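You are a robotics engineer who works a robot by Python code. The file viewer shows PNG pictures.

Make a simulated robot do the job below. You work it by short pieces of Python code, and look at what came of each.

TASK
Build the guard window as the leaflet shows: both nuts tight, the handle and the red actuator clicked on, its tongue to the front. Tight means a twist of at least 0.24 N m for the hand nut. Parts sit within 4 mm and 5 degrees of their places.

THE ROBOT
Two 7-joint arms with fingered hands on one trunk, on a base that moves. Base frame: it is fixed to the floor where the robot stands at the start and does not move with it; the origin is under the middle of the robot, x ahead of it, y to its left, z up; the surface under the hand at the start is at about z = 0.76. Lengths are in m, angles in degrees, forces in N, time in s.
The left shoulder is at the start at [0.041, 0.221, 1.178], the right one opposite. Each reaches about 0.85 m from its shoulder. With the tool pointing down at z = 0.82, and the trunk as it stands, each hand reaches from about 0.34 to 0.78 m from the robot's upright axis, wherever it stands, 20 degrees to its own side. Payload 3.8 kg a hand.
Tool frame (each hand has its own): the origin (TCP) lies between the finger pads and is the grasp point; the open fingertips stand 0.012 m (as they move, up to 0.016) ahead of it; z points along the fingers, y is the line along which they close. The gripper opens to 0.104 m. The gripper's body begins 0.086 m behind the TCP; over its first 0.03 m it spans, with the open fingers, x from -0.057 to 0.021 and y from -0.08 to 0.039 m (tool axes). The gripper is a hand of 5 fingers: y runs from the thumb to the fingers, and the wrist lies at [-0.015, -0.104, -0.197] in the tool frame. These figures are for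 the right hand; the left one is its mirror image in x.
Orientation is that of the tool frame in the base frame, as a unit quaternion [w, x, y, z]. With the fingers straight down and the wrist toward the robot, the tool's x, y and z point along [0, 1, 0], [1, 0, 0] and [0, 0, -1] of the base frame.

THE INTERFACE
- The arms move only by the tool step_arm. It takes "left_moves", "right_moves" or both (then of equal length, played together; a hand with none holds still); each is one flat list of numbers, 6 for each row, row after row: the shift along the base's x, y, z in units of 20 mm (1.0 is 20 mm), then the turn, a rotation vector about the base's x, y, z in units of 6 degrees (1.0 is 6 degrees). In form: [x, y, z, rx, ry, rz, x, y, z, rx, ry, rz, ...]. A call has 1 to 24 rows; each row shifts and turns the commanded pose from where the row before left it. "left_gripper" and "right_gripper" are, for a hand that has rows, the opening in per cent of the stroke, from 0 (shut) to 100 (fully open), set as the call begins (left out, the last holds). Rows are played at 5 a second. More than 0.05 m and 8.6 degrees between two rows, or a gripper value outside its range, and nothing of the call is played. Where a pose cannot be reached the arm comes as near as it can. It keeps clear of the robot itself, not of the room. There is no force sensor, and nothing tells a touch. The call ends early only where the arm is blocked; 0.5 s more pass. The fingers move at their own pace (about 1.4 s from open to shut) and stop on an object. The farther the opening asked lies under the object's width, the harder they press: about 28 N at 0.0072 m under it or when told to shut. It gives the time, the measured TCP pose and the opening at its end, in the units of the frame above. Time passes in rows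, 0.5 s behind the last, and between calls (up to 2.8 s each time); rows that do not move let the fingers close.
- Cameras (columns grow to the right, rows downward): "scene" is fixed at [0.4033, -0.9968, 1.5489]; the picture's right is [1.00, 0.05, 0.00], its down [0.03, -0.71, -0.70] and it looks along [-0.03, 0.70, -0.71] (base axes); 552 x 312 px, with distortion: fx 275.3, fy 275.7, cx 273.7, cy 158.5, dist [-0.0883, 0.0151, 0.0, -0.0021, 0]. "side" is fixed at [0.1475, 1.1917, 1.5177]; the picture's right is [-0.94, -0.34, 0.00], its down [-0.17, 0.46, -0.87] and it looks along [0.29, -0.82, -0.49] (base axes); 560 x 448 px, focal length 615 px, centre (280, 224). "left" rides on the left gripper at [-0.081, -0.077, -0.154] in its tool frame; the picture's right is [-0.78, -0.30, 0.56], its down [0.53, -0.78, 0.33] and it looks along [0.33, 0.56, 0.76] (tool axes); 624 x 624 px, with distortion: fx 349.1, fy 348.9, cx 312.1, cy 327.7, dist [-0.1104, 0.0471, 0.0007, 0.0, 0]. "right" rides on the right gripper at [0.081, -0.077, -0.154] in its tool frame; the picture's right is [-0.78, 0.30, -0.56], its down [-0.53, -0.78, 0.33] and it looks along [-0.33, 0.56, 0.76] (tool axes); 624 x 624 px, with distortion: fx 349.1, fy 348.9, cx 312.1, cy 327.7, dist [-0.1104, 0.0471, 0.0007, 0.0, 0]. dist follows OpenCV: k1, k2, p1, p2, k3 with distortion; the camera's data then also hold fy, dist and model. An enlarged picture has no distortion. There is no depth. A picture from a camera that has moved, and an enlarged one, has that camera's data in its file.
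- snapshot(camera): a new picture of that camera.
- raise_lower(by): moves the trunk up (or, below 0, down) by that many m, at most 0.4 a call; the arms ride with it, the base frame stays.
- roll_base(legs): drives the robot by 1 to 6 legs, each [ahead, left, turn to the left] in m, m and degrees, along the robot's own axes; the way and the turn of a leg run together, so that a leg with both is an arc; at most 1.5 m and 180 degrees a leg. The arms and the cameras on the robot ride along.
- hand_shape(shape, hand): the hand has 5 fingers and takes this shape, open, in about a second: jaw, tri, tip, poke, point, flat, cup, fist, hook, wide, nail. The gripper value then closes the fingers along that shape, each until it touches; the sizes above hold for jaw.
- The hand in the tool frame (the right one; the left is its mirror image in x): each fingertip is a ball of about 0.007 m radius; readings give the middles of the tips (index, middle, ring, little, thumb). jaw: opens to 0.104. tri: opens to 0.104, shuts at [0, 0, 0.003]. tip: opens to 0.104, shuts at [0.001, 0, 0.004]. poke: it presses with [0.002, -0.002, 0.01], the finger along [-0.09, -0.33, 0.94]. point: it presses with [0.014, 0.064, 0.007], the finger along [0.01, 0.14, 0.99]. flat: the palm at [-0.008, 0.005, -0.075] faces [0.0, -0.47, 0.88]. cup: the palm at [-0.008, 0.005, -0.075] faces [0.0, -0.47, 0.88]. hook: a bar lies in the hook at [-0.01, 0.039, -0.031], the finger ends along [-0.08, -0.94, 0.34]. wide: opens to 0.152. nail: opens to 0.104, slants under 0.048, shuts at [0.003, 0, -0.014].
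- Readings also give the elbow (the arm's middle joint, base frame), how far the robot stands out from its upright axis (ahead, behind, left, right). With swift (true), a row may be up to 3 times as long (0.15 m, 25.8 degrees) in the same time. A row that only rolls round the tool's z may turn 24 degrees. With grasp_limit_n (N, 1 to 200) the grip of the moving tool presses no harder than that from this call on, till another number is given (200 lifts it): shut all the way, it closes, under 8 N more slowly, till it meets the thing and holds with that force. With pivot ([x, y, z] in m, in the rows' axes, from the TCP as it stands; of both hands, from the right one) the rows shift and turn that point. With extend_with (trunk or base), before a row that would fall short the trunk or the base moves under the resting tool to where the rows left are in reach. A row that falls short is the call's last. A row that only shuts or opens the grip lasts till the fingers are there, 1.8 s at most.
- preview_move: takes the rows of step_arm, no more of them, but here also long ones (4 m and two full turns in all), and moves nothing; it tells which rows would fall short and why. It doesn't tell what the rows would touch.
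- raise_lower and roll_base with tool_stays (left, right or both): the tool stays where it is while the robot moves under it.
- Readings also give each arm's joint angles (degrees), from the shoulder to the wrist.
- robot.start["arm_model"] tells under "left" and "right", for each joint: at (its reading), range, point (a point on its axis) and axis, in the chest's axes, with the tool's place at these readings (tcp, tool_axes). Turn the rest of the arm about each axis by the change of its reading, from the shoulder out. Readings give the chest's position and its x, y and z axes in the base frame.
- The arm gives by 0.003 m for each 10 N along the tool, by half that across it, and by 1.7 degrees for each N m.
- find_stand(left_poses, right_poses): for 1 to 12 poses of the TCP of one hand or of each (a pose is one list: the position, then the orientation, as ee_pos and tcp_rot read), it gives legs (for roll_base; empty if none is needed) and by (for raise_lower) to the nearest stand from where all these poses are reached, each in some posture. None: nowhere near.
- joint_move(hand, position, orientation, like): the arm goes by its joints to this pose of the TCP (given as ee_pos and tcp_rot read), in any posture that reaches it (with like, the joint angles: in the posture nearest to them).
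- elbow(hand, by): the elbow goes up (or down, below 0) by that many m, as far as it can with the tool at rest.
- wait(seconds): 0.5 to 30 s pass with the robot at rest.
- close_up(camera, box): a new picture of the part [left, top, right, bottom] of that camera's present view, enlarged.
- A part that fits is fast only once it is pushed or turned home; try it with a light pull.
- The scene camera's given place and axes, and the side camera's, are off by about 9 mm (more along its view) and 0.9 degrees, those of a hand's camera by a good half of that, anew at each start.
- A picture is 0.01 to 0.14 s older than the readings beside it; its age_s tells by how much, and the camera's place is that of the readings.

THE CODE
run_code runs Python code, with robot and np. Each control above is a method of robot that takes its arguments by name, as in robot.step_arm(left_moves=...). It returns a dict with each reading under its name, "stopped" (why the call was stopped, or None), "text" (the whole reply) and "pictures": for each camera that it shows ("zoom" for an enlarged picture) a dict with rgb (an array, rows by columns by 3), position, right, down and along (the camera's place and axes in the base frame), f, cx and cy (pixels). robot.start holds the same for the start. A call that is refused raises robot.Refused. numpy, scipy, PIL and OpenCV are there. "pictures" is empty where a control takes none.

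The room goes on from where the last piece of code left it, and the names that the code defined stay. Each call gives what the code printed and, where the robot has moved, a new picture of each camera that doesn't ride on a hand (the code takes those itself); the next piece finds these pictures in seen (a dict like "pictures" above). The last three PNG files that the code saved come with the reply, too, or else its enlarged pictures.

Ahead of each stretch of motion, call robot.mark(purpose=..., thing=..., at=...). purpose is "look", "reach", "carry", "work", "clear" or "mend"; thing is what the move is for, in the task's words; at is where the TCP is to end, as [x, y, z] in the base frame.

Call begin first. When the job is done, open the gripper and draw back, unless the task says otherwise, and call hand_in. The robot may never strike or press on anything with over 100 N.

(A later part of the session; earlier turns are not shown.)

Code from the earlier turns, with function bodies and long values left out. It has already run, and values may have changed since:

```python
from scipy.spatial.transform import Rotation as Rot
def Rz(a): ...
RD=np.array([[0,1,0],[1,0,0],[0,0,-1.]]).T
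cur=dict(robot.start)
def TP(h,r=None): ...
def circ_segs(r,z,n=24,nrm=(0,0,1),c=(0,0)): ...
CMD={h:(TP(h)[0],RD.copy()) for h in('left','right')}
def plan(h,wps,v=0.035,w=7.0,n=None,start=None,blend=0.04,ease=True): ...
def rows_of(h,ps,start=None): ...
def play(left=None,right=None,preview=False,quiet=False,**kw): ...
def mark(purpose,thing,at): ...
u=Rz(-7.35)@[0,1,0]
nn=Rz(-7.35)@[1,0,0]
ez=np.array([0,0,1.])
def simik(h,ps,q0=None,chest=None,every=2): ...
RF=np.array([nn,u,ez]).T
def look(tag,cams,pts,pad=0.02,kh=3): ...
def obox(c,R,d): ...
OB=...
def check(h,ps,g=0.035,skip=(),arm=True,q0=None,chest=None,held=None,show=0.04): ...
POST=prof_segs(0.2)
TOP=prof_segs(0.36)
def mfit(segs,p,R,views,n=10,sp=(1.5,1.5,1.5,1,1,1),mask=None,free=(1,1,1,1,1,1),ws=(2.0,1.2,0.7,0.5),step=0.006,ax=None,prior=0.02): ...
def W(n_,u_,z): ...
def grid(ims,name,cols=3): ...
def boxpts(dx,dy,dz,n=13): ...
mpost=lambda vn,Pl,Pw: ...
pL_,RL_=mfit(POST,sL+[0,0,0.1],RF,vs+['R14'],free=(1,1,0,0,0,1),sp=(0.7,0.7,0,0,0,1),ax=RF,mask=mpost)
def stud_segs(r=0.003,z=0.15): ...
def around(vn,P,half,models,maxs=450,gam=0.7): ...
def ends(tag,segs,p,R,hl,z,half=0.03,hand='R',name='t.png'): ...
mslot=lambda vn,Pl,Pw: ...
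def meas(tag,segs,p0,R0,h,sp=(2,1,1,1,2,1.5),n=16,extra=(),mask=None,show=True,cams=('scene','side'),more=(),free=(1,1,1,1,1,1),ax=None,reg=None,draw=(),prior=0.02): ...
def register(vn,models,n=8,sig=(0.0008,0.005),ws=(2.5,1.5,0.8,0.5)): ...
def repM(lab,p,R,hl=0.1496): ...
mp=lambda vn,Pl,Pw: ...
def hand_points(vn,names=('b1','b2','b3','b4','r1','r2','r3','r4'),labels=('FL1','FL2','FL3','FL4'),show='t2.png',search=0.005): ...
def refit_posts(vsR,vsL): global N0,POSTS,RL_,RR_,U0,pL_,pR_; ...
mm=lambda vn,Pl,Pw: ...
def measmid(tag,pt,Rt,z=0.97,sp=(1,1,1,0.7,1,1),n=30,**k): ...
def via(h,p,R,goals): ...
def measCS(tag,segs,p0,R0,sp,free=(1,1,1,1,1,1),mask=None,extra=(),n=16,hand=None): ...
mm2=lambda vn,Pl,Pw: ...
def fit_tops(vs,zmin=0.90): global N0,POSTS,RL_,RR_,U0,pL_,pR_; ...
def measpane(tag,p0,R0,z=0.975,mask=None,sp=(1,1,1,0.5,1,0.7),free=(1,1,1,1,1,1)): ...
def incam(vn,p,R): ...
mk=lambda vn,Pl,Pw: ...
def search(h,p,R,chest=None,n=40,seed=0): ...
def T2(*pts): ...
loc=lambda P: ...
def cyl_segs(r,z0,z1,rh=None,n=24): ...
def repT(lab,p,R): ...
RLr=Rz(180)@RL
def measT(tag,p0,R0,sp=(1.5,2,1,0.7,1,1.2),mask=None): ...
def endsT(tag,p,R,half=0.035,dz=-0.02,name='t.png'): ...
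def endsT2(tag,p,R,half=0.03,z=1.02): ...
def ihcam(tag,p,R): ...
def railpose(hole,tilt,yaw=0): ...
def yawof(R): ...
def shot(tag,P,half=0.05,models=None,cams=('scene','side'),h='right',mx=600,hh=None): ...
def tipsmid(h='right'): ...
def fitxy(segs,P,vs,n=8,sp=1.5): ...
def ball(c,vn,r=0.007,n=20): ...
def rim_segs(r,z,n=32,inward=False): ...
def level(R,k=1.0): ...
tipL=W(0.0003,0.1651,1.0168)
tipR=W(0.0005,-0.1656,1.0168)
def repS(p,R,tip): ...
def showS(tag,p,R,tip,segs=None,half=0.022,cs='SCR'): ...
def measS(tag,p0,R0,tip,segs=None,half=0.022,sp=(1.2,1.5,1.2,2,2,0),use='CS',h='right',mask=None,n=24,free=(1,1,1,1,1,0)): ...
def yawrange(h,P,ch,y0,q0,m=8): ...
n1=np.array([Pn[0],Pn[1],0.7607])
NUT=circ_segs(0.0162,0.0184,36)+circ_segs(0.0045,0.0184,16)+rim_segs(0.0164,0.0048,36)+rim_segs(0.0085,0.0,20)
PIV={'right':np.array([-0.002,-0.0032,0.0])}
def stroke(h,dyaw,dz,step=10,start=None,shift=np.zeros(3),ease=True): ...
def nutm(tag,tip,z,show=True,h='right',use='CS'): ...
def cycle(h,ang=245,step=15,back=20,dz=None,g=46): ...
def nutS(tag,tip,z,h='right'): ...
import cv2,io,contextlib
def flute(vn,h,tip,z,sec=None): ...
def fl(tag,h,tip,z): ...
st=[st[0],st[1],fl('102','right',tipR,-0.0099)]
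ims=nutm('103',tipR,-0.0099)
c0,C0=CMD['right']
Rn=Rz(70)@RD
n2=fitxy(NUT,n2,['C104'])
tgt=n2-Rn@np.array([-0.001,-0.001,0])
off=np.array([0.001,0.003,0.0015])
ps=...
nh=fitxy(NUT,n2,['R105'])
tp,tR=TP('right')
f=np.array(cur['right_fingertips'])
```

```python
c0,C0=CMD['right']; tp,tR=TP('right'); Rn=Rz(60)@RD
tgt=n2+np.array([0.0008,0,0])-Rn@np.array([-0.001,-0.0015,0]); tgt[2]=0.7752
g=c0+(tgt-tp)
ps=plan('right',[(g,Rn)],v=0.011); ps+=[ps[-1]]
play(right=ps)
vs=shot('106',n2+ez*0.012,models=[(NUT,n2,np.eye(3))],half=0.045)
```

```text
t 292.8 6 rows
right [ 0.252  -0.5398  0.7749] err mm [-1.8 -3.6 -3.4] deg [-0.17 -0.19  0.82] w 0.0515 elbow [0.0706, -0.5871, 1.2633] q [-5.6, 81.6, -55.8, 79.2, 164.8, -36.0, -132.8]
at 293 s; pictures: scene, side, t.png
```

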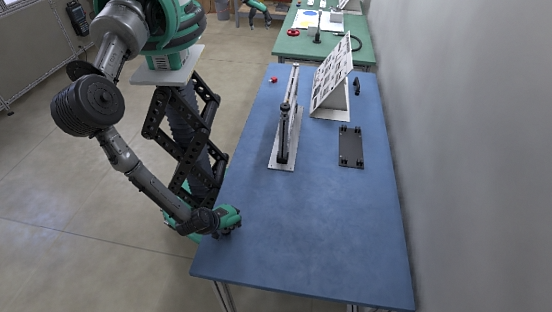

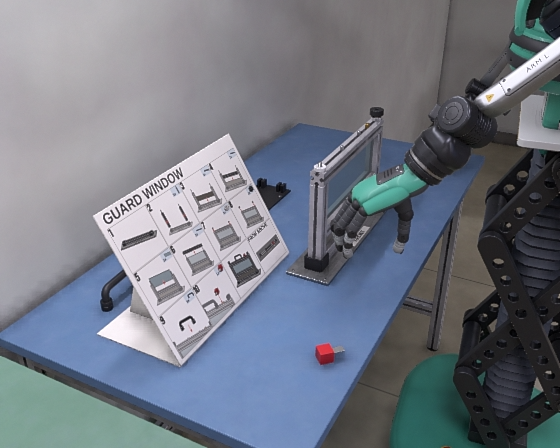

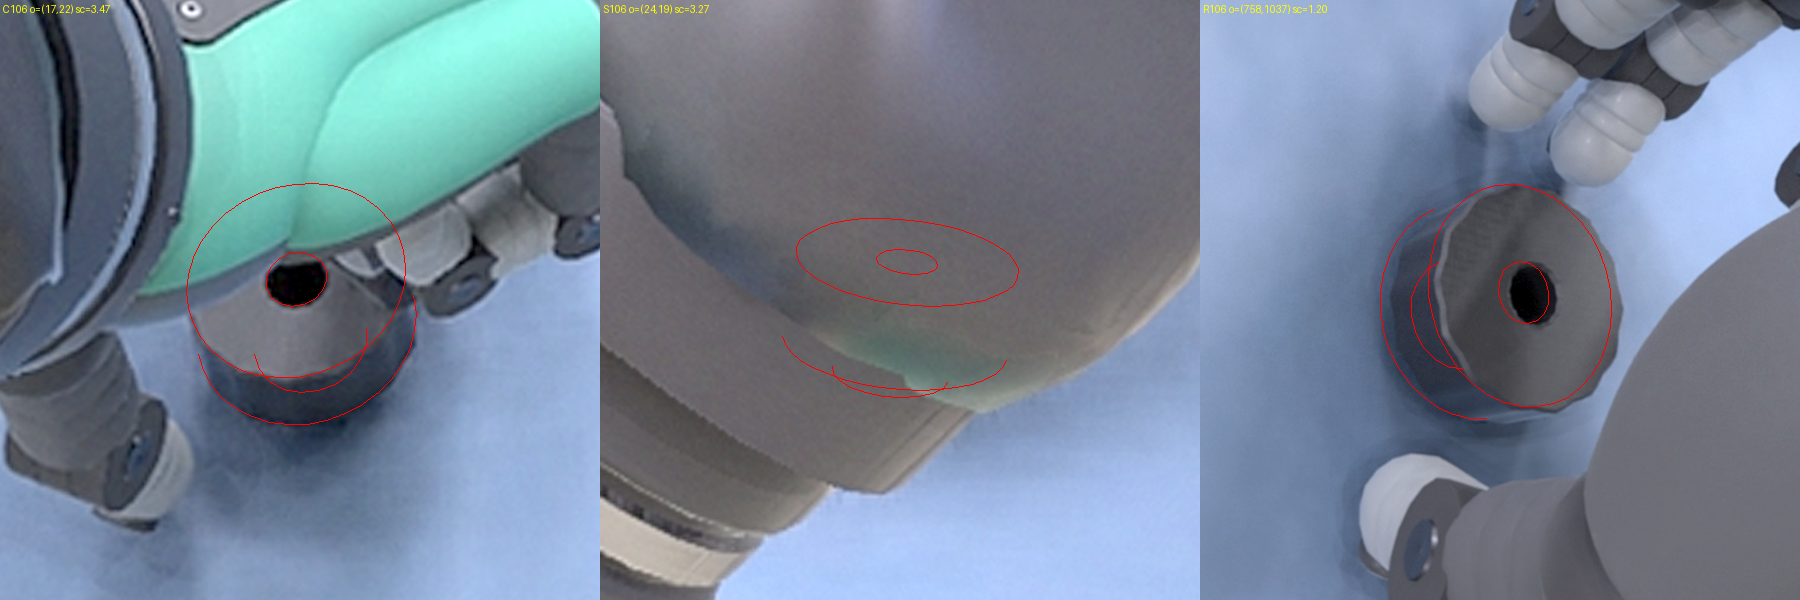

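```python
OB['nutR']=obox(tipR+ez*(-0.0045),RF,(0.034,0.034,0.027))
c0,C0=CMD['right']
play(right=[(c0,C0)],right_gripper=0); print(cur['right_fingertips'])
Y0=120; Rh=Rz(Y0)@RD
ihN2=np.array([-0.003,-0.0025,0.0138])
ph=tipL+ez*0.010-Rh@ihN2+np.array([0.001,0.003,0.002])
w=[(c0+ez*0.1,C0,0.05),(np.array([0.33,-0.42,1.05]),Rz(62)@RD,0.1),(np.array([0.43,-0.12,1.10]),Rz(90)@RD,0.1),(ph+ez*0.025,Rh,0.02),(ph,Rh)]
ps=[(c0+ez*0.005,C0)]+plan('right',w,v=0.04,n=22,start=(c0+ez*0.005,C0)); ps+=[ps[-1]]
print(max(np.degrees(Rot.from_matrix(b[1]@a[1].T).magnitude()) for a,b in zip(ps[:-1],ps[1:])),max(np.linalg.norm(b[0]-a[0]) for a,b in zip(ps[:-1],ps[1:])))
q=check('right',ps,g=0.033,show=0.06,held=np.array([ihN2]))
turn=[(tipL-ez*0.004-Rz(y)@RD@ihN2,Rz(y)@RD) for y in np.arange(Y0,-41,-20)]
simik('right',turn,q0=q,every=1)
print(robot.preview_move(right_moves=rows_of('right',ps[1::2]+turn))['text'])
```

```text
t 294.3 1 rows
right [ 0.252  -0.5398  0.775 ] err mm [-1.8 -3.6 -3.3] deg [-0.17 -0.19  0.82] w 0.0288 elbow [0.0706, -0.5871, 1.2633] q [-5.6, 81.7, -55.9, 79.3, 164.9, -36.0, -132.8]
[[0.0083, 0.0161, 0.0037], [-0.0091, 0.0215, 0.0034], [-0.0244, -0.0072, -0.0556], [-0.0356, -0.0074, -0.062], [0.0005, -0.0262, 0.0027]]
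5.434872022548602 0.041640078406575305
clear: {'table': (9, 0, 'held'), 'postL': (60, 22, 'held'), 'studL': (10, 22, 'held'), 'pane': (55, 22, 'held'), 'top': (20, 22, 'held'), 'studR': (50, 12, 'hand6'), 'nutR': (40, 12, 'hand6')} | q_end [ 66.  -9. -66.  53.  88. -80. -66.] min margin 0 err 0.0
0 [0.463 0.105 1.027] [ 65.  -8. -66.  53.  87. -79. -67.] err 0.0 elbow [ 0.319 -0.232  1.217] wrist [0.529 0.022 1.224]
1 [0.464 0.106 1.027] [ 62.  -1. -68.  68.  79. -69. -42.] err 0.0 elbow [ 0.318 -0.27   1.199] wrist [0.497 0.006 1.224]
2 [0.465 0.107 1.027] [ 60.   4. -71.  79.  65. -62. -14.] err 0.0 elbow [ 0.315 -0.292  1.192] wrist [0.461 0.001 1.224]
3 [0.466 0.108 1.027] [ 59.   5. -74.  86.  48. -63.  15.] err 0.0 elbow [ 0.312 -0.297  1.186] wrist [0.427 0.01  1.224]
4 [0.467 0.108 1.027] [ 58.   3. -75.  89.  33. -72.  40.] err 0.0 elbow [ 0.308 -0.285  1.179] wrist [0.397 0.029 1.224]
5 [0.468 0.108 1.027] [ 56.  -2. -75.  87.  22. -83.  60.] err 0.0 elbow [ 0.302 -0.259  1.174] wrist [0.375 0.058 1.224]
6 [0.47  0.107 1.027] [ 55.  -9. -75.  81.  15. -94.  76.] err 0.0 elbow [ 0.293 -0.225  1.174] wrist [0.365 0.092 1.224]
7 [0.47  0.106 1.027] [  55.  -17.  -73.   71.   10. -104.   90.] err 0.0 elbow [ 0.281 -0.187  1.179] wrist [0.367 0.128 1.224]
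8 [0.471 0.105 1.027] [  72.  -23.  -90.   57.   40. -105.  117.] err 0.6 elbow [ 0.301 -0.159  1.25 ] wrist [0.381 0.159 1.224]
every row is in reach
right fingertips at the last pose, as now bent (base frame): [[0.488, 0.098, 1.019], [0.481, 0.081, 1.019], [0.449, 0.087, 1.078], [0.441, 0.079, 1.085], [0.45, 0.118, 1.02]]
at 294 s; pictures: scene, side
```

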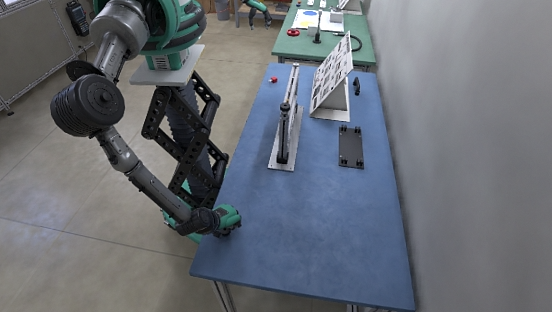

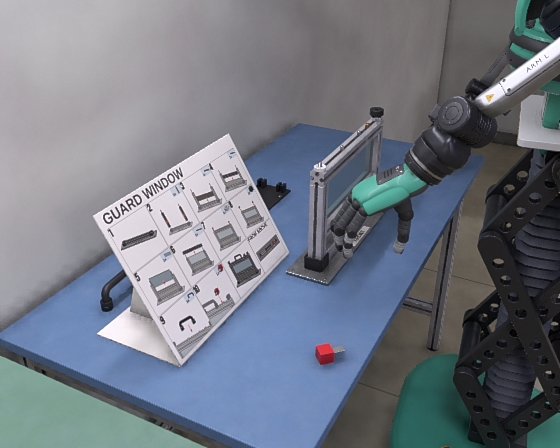

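```python
Y0=48; Rh=Rz(Y0)@RD
ph=tipL+ez*0.010-Rh@ihN2+np.array([0.001,0.003,0.002])
mark('carry','hand nut',tipL+ez*0.01)
w=[(c0+ez*0.1,C0,0.05),(np.array([0.33,-0.42,1.06]),Rz(50)@RD,0.1),(np.array([0.43,-0.12,1.10]),Rh,0.1),(ph+ez*0.025,Rh,0.02),(ph,Rh)]
ps=[(c0+ez*0.005,C0)]+plan('right',w,v=0.04,n=22,start=(c0+ez*0.005,C0)); ps+=[ps[-1]]
q=check('right',ps,g=0.033,show=0.06,held=np.array([ihN2]))
play(right=ps)
tp,tR=TP('right')
tipL=W(0.0003,0.1655,1.0168)
p,R=measS('107',tp+tR@ihN2,np.eye(3),tipL,segs=NUT,half=0.03,sp=(2,2.5,2,3,3,0),n=40); print(cur['right_fingertips'])
```

```text
clear: {'table': (9, 0, 'held'), 'postL': (60, 22, 'held'), 'studL': (10, 22, 'held'), 'pane': (55, 22, 'held'), 'top': (20, 22, 'held'), 'studR': (52, 12, 'hand6'), 'nutR': (44, 12, 'hand6')} | q_end [-66. 147.  56. 123.  37. -23.  83.] min margin 0 err 155.0
t 301.6 24 rows
right [0.4653 0.108  1.0395] err mm [-2.3 -2.8 -3.1] deg [-0.15 -0.07  0.78] w 0.0197 elbow [0.2788, -0.2693, 1.1463] q [47.5, -1.2, -61.8, 88.8, 29.7, -75.6, 20.4]
scores [(60, np.float64(0.0)), (60, np.float64(0.0)), (60, np.float64(0.1)), (59, np.float64(0.7)), (59, np.float64(0.0)), (59, np.float64(0.0))]
{'C107': (57, 0.28), 'S107': (37, 0.2)}
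bottom - tip (n,u,z) mm [0.7 0.2 8.4] axis lean (n,u) deg [0.8 0.4]
[[0.0115, 0.0128, 0.003], [-0.0073, 0.0193, 0.0037], [-0.0256, -0.004, -0.0645], [-0.0375, -0.0054, -0.0698], [0.0013, -0.0206, 0.0026]]
at 302 s; pictures: scene, side, t.png
```

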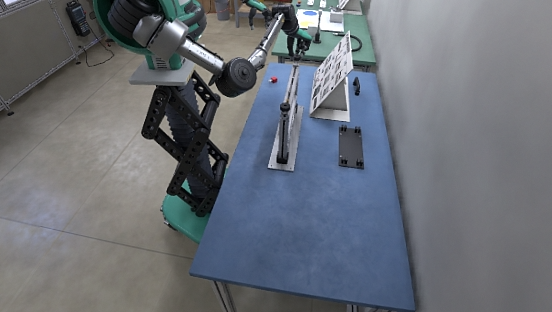

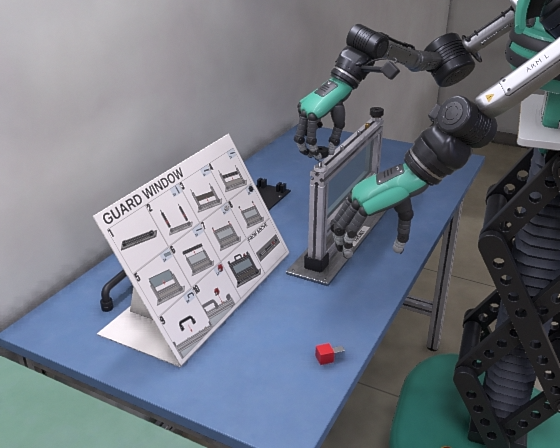

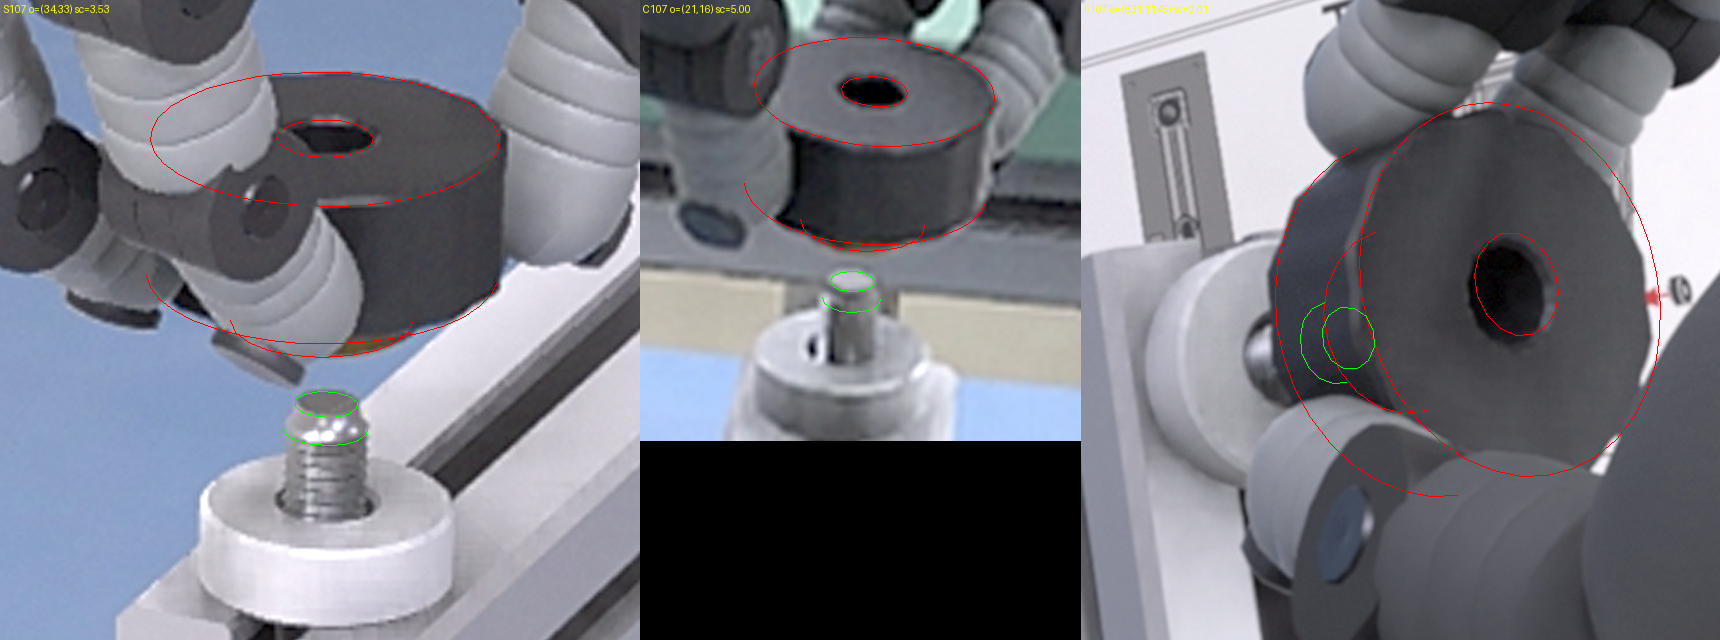

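```python
c0,C0=CMD['right']; d=-nn*0.0006-u*0.0001
play(right=[(c0+d+ez*z,C0) for z in (-0.002,-0.005,-0.0075,-0.009,-0.0105,-0.0105)])
p,R=measS('108',p+d+ez*(-0.0105),R,tipL,segs=NUT,half=0.03); print(cur['right_fingertips'])
```

```text
t 302.8 6 rows
right [0.4644 0.1075 1.0272] err mm [-2.5 -3.3 -4.9] deg [-0.15 -0.07  0.78] w 0.0197 elbow [0.2776, -0.2698, 1.1382] q [46.6, -1.0, -62.3, 88.1, 29.1, -74.1, 20.1]
scores [(59, np.float64(0.0)), (58, np.float64(0.0)), (58, np.float64(0.0)), (58, np.float64(0.0)), (58, np.float64(0.1)), (58, np.float64(0.0))]
{'C108': (55, 0.17), 'S108': (33, 0.08)}
bottom - tip (n,u,z) mm [ 0.5  0.5 -2.3] axis lean (n,u) deg [ 1.9 -0.8]
[[0.0115, 0.0128, 0.003], [-0.0073, 0.0193, 0.0037], [-0.0256, -0.004, -0.0645], [-0.0375, -0.0054, -0.0698], [0.0013, -0.0206, 0.0026]]
at 303 s; pictures: scene, side, t.png
```

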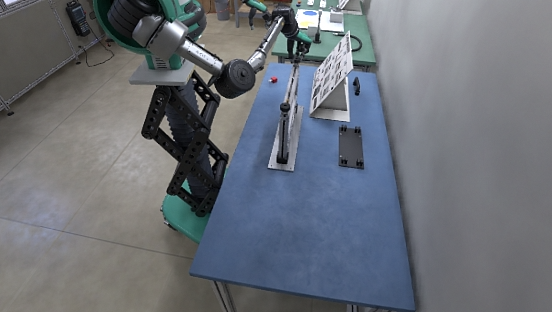

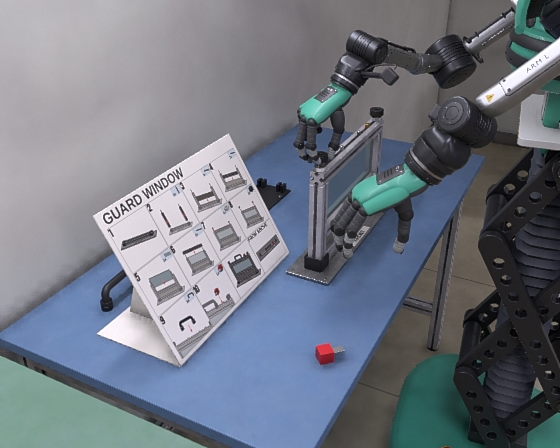

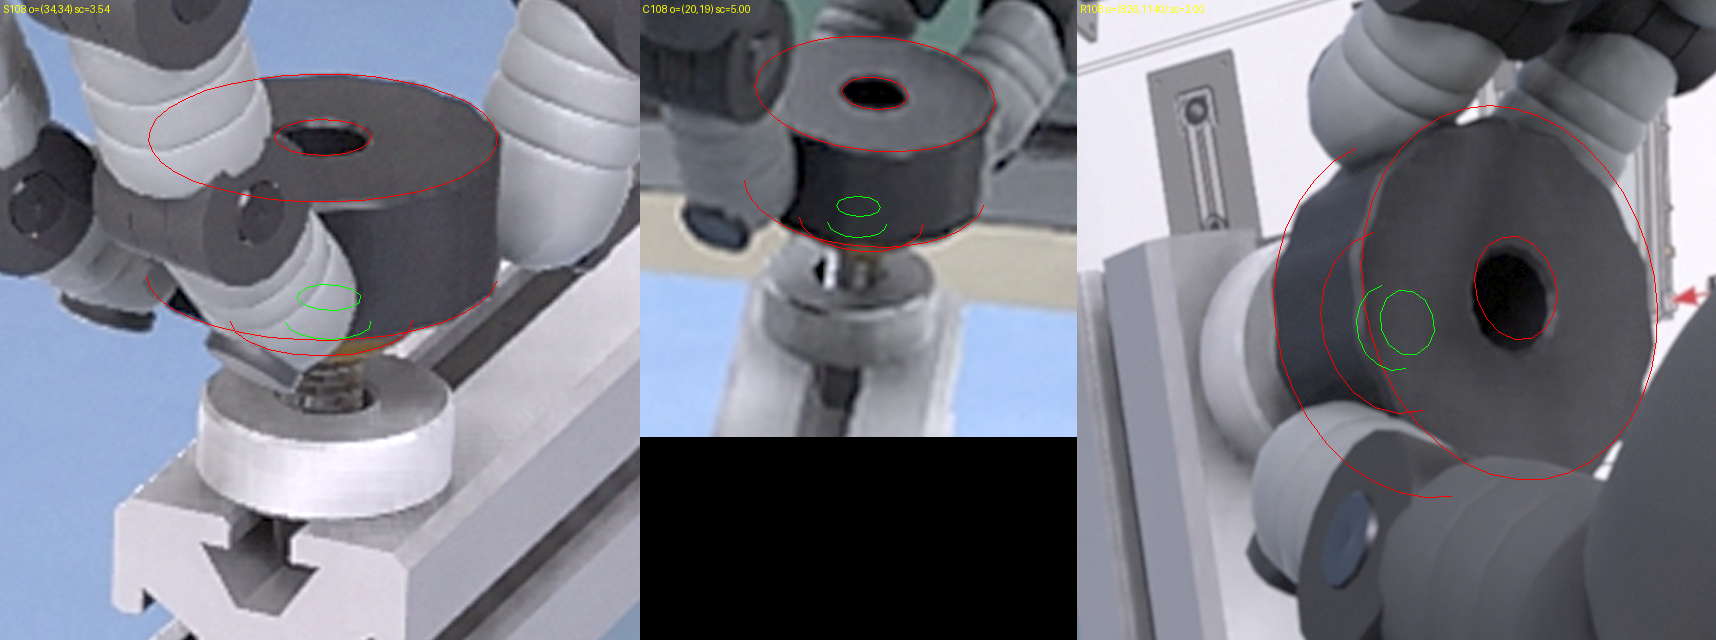

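```python
c0,C0=CMD['right']; d=-nn*0.0003-u*0.0003
mark('work','hand nut',TP('right')[0]-ez*0.002)
pre=[(c0+d+ez*z,C0) for z in (-0.0015,-0.003,-0.0043)]
play(right=pre+stroke('right',-72,-0.0002,step=10,start=pre[-1]))
p,R=measS('109',tipL+ez*(-0.0046),np.eye(3),tipL,segs=NUT,half=0.03); print(cur['right_fingertips'])
```

```text
t 305.6 12 rows
right [0.4707 0.1068 1.0249] err mm [-1.  -2.4 -2.7] deg [-0.1  -0.06  0.59] w 0.0197 elbow [0.3127, -0.19, 1.2344] q [69.4, -16.4, -88.4, 68.4, 32.7, -100.2, 104.9]
scores [(43, np.float64(0.0)), (42, np.float64(0.2)), (42, np.float64(0.1)), (42, np.float64(0.2)), (41, np.float64(0.7)), (40, np.float64(4.2))]
{'C109': (24, 0.21), 'S109': (33, 0.12)}
bottom - tip (n,u,z) mm [-0.3 -3.6 -4.7] axis lean (n,u) deg [-0.5  0.3]
[[0.009, 0.0114, 0.0034], [-0.007, 0.0193, 0.0038], [-0.0256, -0.004, -0.0645], [-0.0375, -0.0054, -0.0698], [0.0031, -0.0194, 0.0028]]
at 306 s; pictures: scene, side, t.png
```

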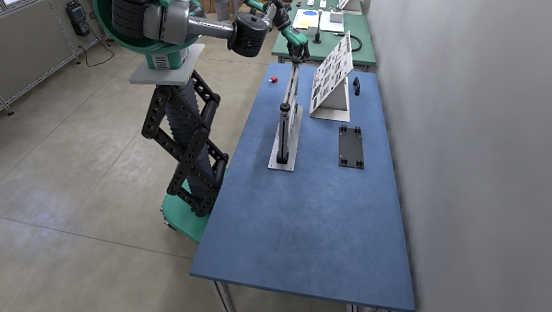

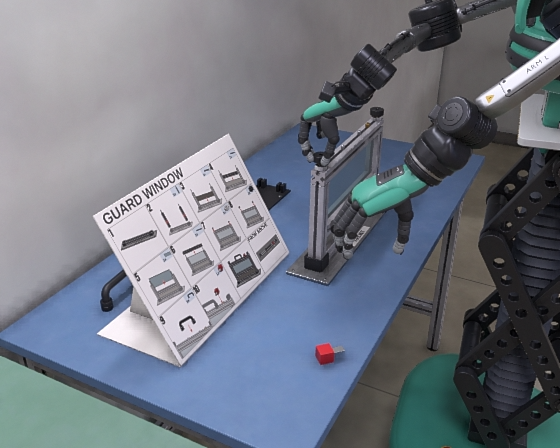

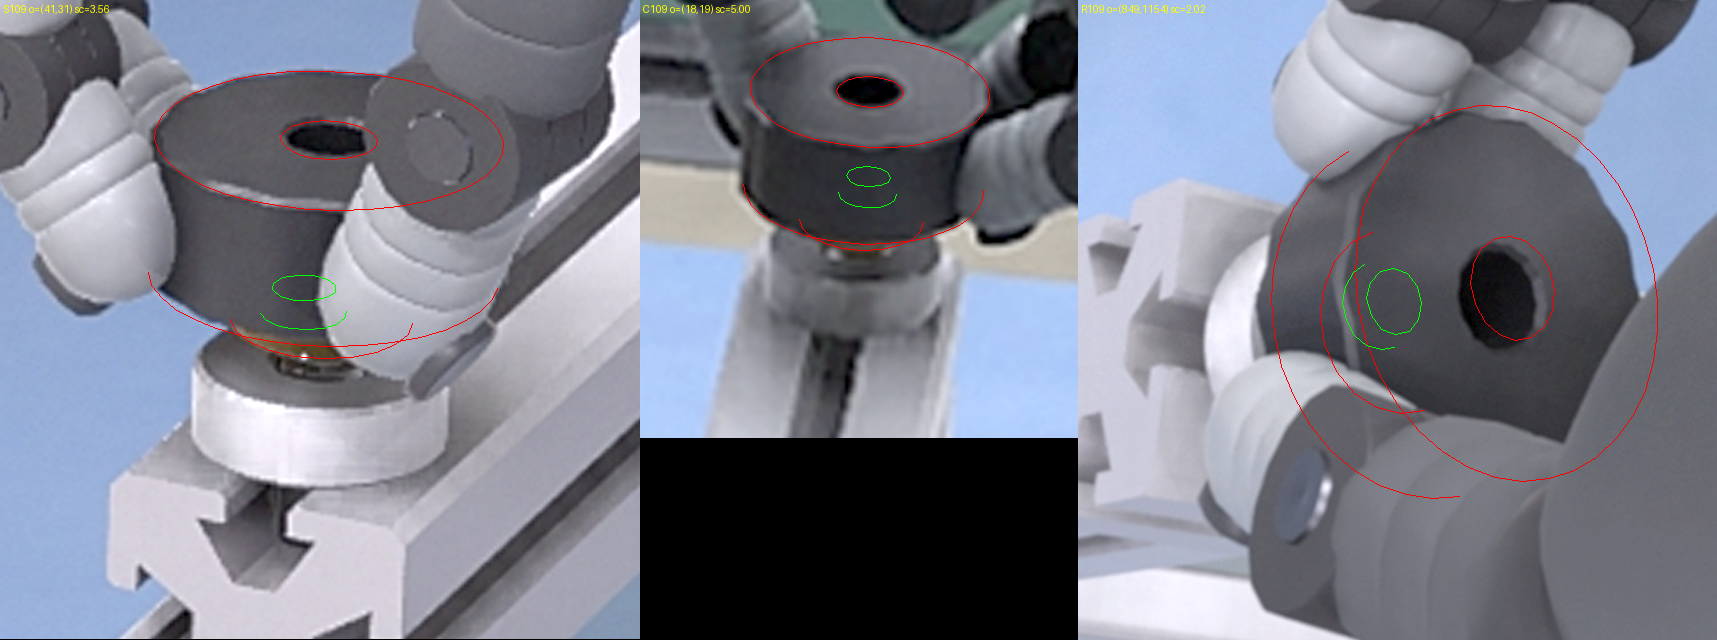

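```python
c0,C0=CMD['right']; c1=c0+u*0.0025+ez*0.001
mark('clear','hand nut',c0+ez*0.05)
play(right=[(c1,C0),(c1,C0),(c1+ez*0.006,C0)],right_gripper=46,quiet=True)
NR=tipR+u*0.0009
Rg=Rz(12)@RD; off=np.array([0.0015,0.003,0.0035])
g=NR+np.array([0.001,0.001,0])-Rg@PIV['right']; g[2]=1.0195
mark('reach','hand nut',g)
ps=plan('right',[(c1+ez*0.05,C0,0.03),(g+off+ez*0.06,Rg,0.03),(g+off+ez*0.02,Rg)],v=0.035)+[(g+off+ez*z,Rg) for z in (0.01,0.003,0,0)]
check('right',ps,g=0.047,show=0.03)
play(right=ps)
ims=nutm('110',tipR,-0.0096); st=[fl('110f','right',tipR,-0.0096)]
tp,tR=TP('right'); f=np.array(cur['right_fingertips'])
grid([around(vn,tipR,0.045,[(NUT,NR-ez*0.0096,np.eye(3))]+[ball(tp+tR@f[i],vn) for i in (0,1,4)],maxs=600) for vn in ('S110','C110','R110')],'t.png',3)
```

```text
clear: {'top': (21, 15, 'hand24'), 'studR': (29, 15, 'hand24'), 'nutR': (17, 14, 'hand24')} | q_end [ 64.  64. -86. 134.  34. -67.  68.] min margin 5 err 0.0
t 310.3 17 rows
right [ 0.4283 -0.2181  1.0189] err mm [-0.7 -3.2 -4.1] deg [-0.28  0.38  0.43] w 0.0476 elbow [0.2015, -0.5503, 1.2789] q [71.5, 64.2, -93.7, 133.7, 34.8, -64.8, 69.6]
110 yaw 12.4 nut - tip [-0.2  0.4 -9.6] w 0.0476 tips [[9.1, 31.1, 4.3], [-8.6, 30.8, 3.7], [0.2, -32.2, 2.5]]
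110f yaw 12.4 lag 0.43 flute (np.float64(5.5), np.float64(0.25)) w 0.0476 tips [[9.1, 31.1, 4.3], [-8.6, 30.8, 3.7], [0.2, -32.2, 2.5]]
at 310 s; pictures: scene, side, t.png
```

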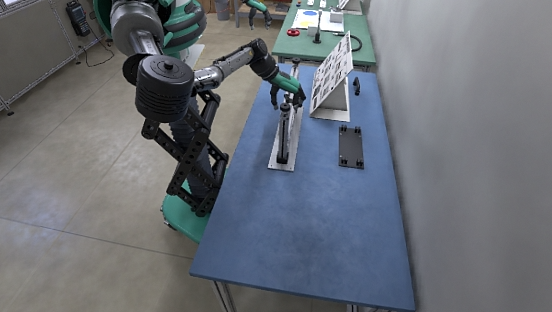

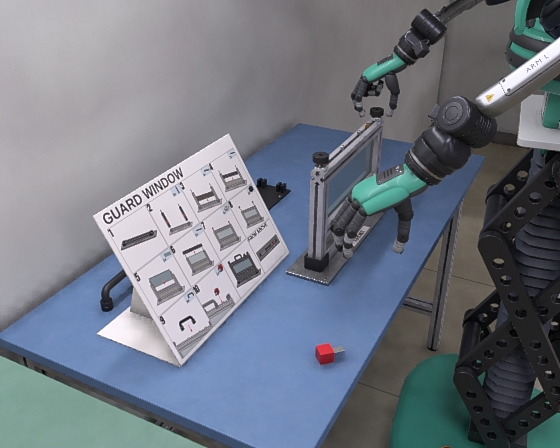

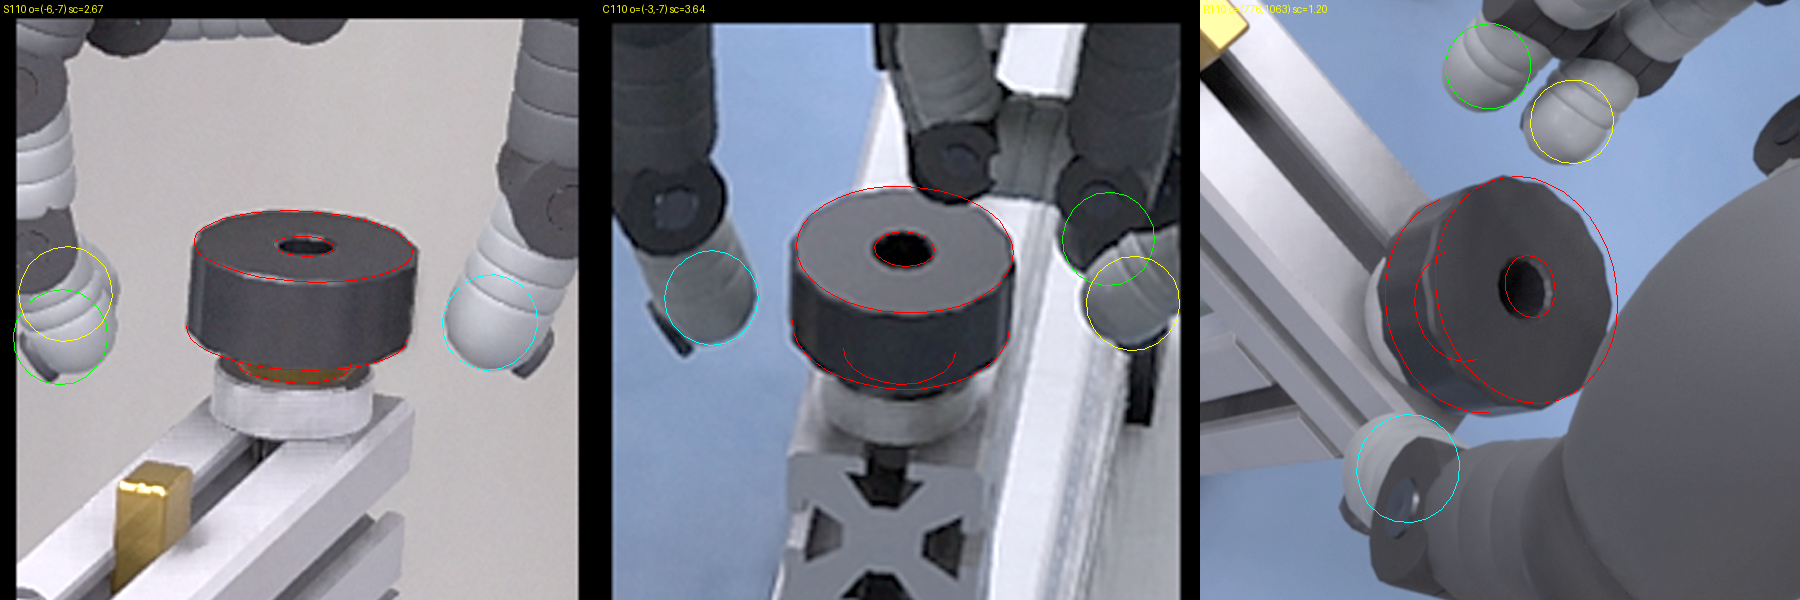

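```python
c0,C0=CMD['right']; tp,tR=TP('right')
c1=c0+tR@np.array([-0.0038,-0.0025,0])
PIV['right']=np.array([-0.001,-0.0018,0])
mark('work','hand nut',tp)
play(right=[(c1,C0)]*6,right_gripper=0,quiet=True)
LOG=[]
def twlog(tag,h,tip,z):
    im=fl(tag,h,tip,z); print('    q',cur[h+'_joint angles'],'err',((TP(h)[0]-CMD[h][0])*1e3).round(1)); return im
st=[twlog('111','right',tipR,-0.0096)]
for i in range(2):
    play(right=stroke('right',-6,0,step=6,ease=False)*2,quiet=True); st.append(twlog('11%d'%(i+2),'right',tipR,-0.0096))
ims=nutm('114',tipR,-0.0096); grid(ims,'t.png',3); grid(st,'f.png',1)
```

```text
111 yaw 12.3 lag 0.34 flute (np.float64(6.4), np.float64(0.27)) w 0.0227 tips [[10.3, 16.4, 4.0], [-8.2, 19.0, 4.3], [-0.7, -21.9, 3.0]]
    q [71.4, 65.2, -93.8, 134.2, 34.6, -64.3, 69.3] err [-0.4 -4.  -4. ]
112 yaw 6.8 lag 0.81 flute (np.float64(10.2), np.float64(0.26)) w 0.0191 tips [[10.6, 16.0, 3.8], [-6.1, 18.5, 3.9], [-0.9, -22.2, 2.6]]
    q [71.8, 63.5, -94.8, 134.4, 32.4, -68.7, 76.3] err [-0.2 -4.1 -3.8]
113 yaw 0.7 lag 0.73 flute (np.float64(-9.8), np.float64(0.26)) w 0.0192 tips [[11.6, 14.9, 4.1], [-6.2, 19.1, 4.0], [-2.9, -22.7, 3.1]]
    q [70.9, 61.3, -94.0, 134.3, 31.2, -74.1, 82.2] err [ 0.2 -1.7 -4.2]
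114 yaw 0.7 nut - tip [ 0.   0.4 -9.7] w 0.0192 tips [[11.6, 14.9, 4.1], [-6.2, 19.1, 4.0], [-2.9, -22.7, 3.1]]
at 314 s; pictures: scene, side, t.png, f.png
```

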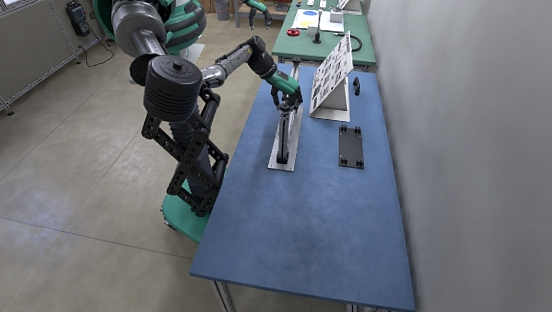

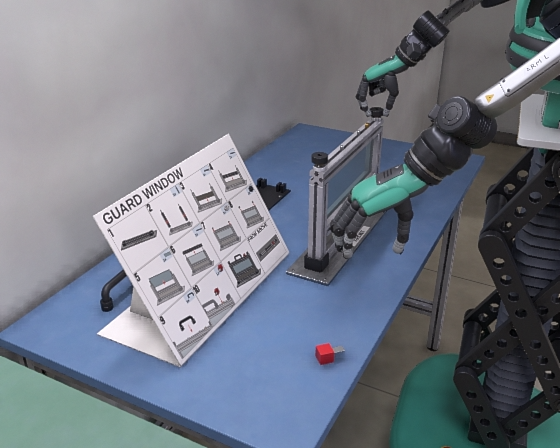

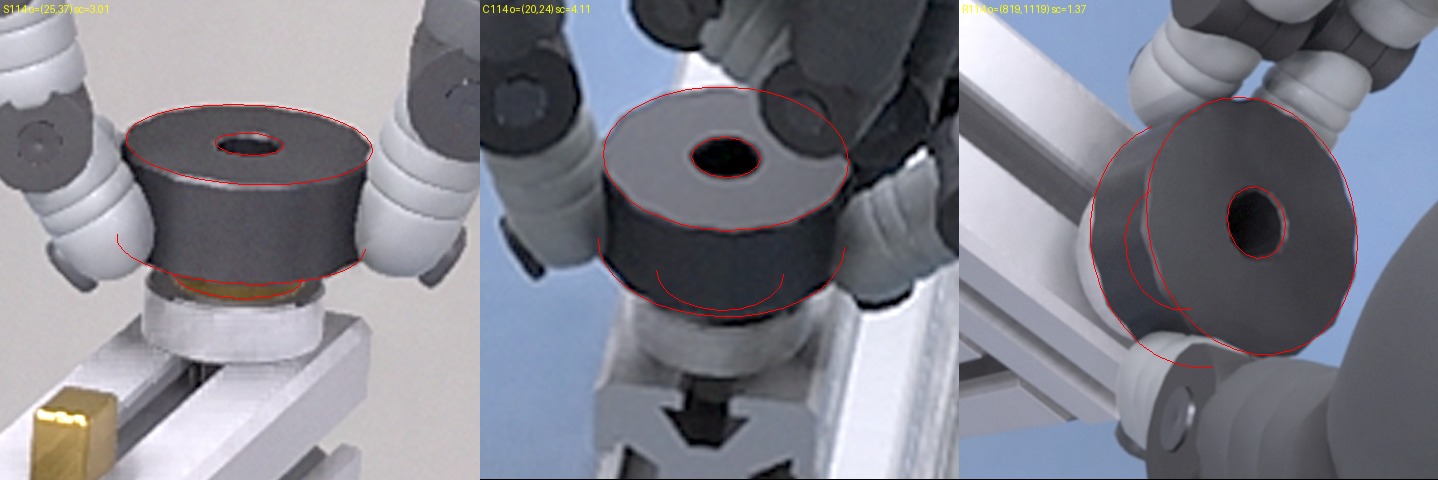

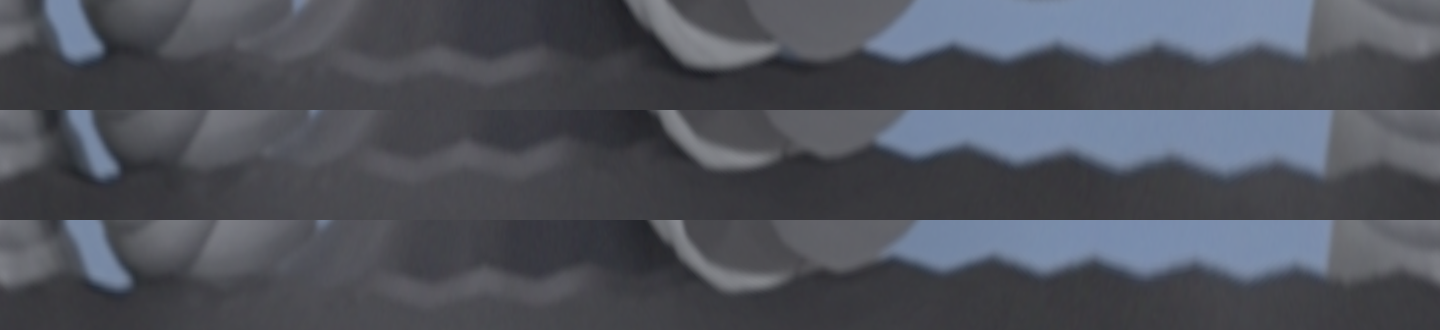

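```python
for i in range(2):
    play(right=stroke('right',-6,0,step=6,ease=False)*2,quiet=True); st.append(twlog('11%d'%(i+5),'right',tipR,-0.0096))
    if cur['right_fingertips'][4][2]<0.0012: break
ims=nutm('117',tipR,-0.0096); grid(ims,'t.png',3); grid(st,'f.png',1)
```

```text
115 yaw -4.9 lag 1.06 flute (np.float64(-3.0), np.float64(0.22)) w 0.0199 tips [[10.1, 14.5, 3.2], [-10.1, 18.9, 4.5], [2.2, -20.9, 2.8]]
    q [70.1, 59.2, -93.3, 134.1, 30.6, -79.0, 87.7] err [-0.4 -1.  -4.2]
116 yaw -10.7 lag 1.29 flute (np.float64(-2.7), np.float64(0.22)) w 0.0199 tips [[8.8, 14.0, 2.8], [-10.1, 18.9, 4.5], [1.3, -21.1, 2.2]]
    q [69.3, 56.9, -92.5, 133.5, 30.3, -84.0, 93.0] err [-0.4 -0.9 -4.2]
117 yaw -10.7 nut - tip [-0.1 -2.2 -9.8] w 0.0199 tips [[8.8, 14.0, 2.8], [-10.1, 18.9, 4.5], [1.3, -21.1, 2.2]]
at 315 s; pictures: scene, side, t.png, f.png
```

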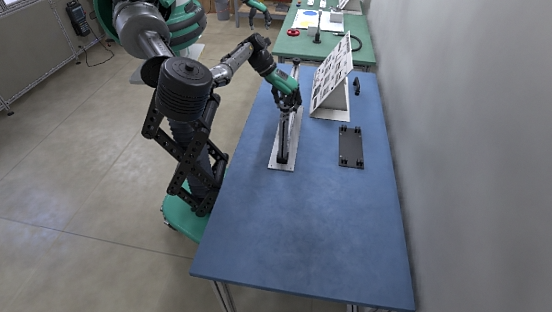

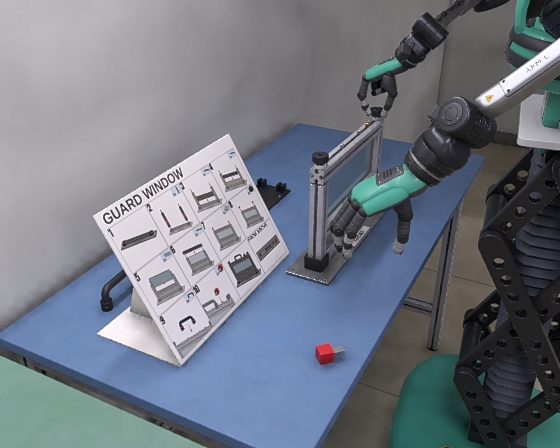

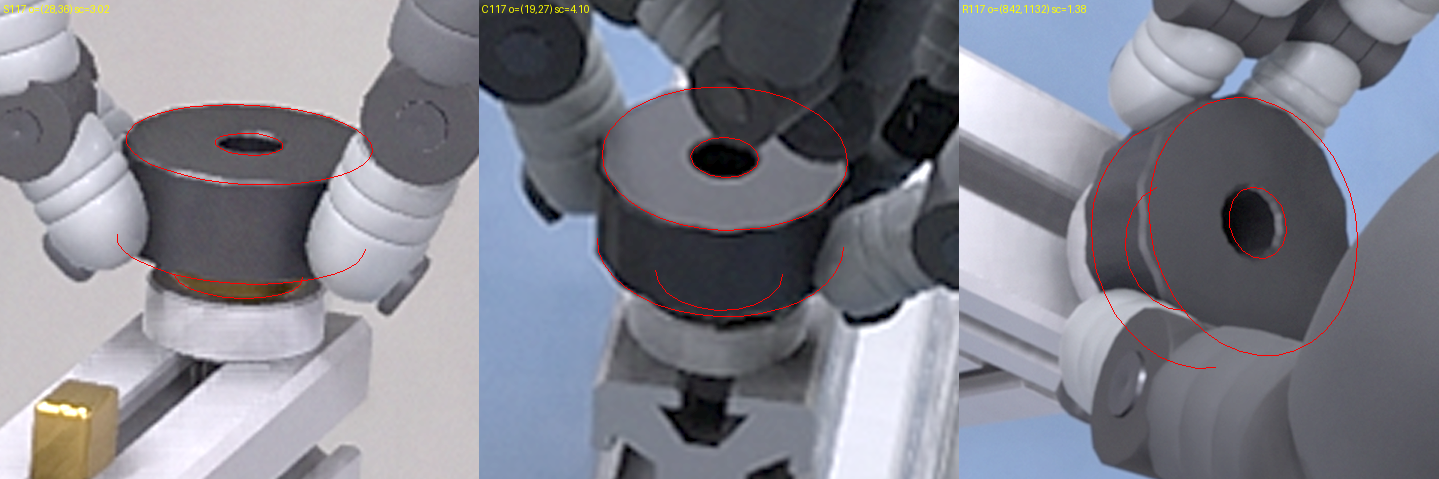

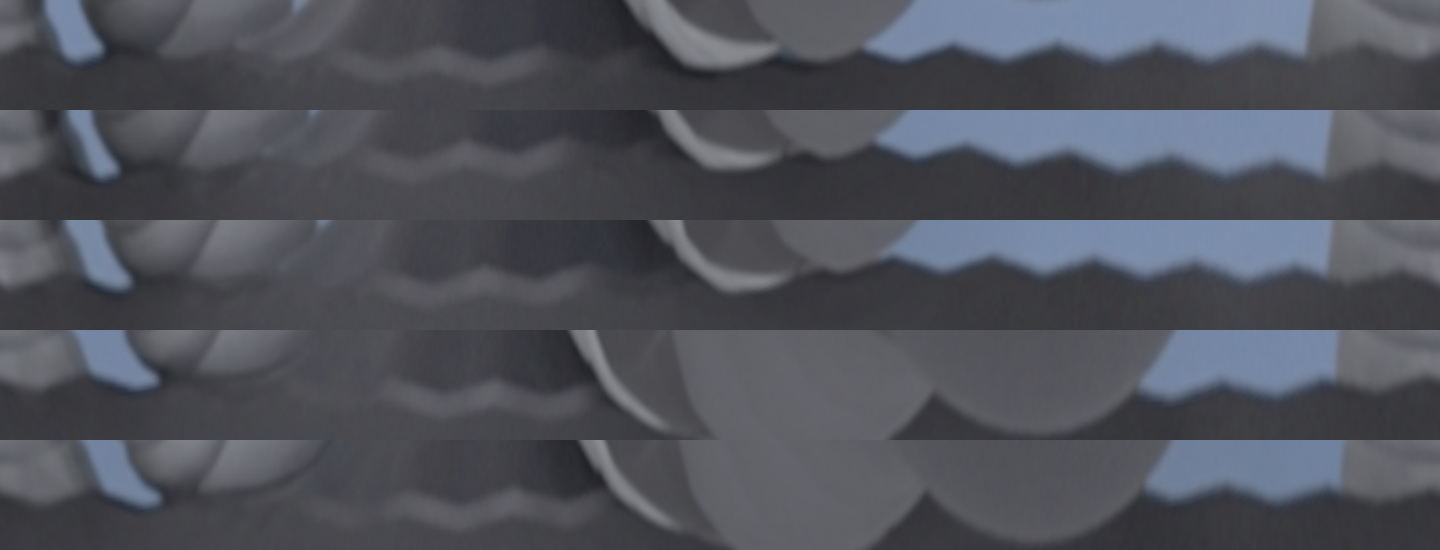

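```python
c0,C0=CMD['right']
mark('clear','hand nut',TP('right')[0]+ez*0.05)
play(right=[(c0,C0)]*3,right_gripper=50,quiet=True)
st=[twlog('118','right',tipR,-0.0097)]
ims=nutm('119',tipR,-0.0097)
vs=look('120',('scene','side'),[W(0,0.2,0.76),W(0,-0.2,0.76),W(0,0.2,1.06),W(0,-0.2,1.06)],0.02)
p,R=mfit(TOP,W(0.0,0.001,0.985),RLr,vs,sp=(1.0,1.5,1,0.4,1,0.4),n=30,ax=RF); repT('CS ',p,R)
ims2=nutm('121',tipL,-0.0047)
grid(ims+ims2[:2]+[around('S120',tipL-ez*0.03,0.04,[(TOP,p,R),(POST,pL_,RL_)],maxs=480)],'t.png',3)
```

```text
118 yaw -11.3 lag 0.72 flute (np.float64(0.6), np.float64(0.26)) w 0.0522 tips [[9.7, 32.7, 3.9], [-9.2, 33.5, 3.8], [-0.5, -34.3, 3.1]]
    q [69.3, 56.9, -92.4, 133.6, 30.5, -84.6, 93.4] err [-0.7 -3.  -3.4]
119 yaw -11.3 nut - tip [-0.2  0.5 -9.6] w 0.0522 tips [[9.7, 32.7, 3.9], [-9.2, 33.5, 3.8], [-0.5, -34.3, 3.1]]
scores [(775, np.float64(0.0)), (775, np.float64(0.0)), (775, np.float64(0.0)), (773, np.float64(0.0)), (772, np.float64(0.0)), (772, np.float64(0.0))]
{'C120': (269, 0.35), 'S120': (719, 0.23)}
CS  centre [  0.5  -0.7 984. ] rot [0.04 0.88 0.1 ] | holes bottom: R [   0.6 -165.7  968.8] L [ -0.1 164.3 969.1]
121 yaw -11.3 nut - tip [-0.3 -0.2 -4.4] w 0.0522 tips [[9.7, 32.7, 3.9], [-9.2, 33.5, 3.8], [-0.5, -34.3, 3.1]]
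code12:8: RuntimeWarning: invalid value encountered in divide
  return Image.fromarray((np.clip(t/hi,0,1)**gam*255).astype(np.uint8))
code12:8: RuntimeWarning: invalid value encountered in cast
  return Image.fromarray((np.clip(t/hi,0,1)**gam*255).astype(np.uint8))
at 317 s; pictures: scene, side, t.png
```

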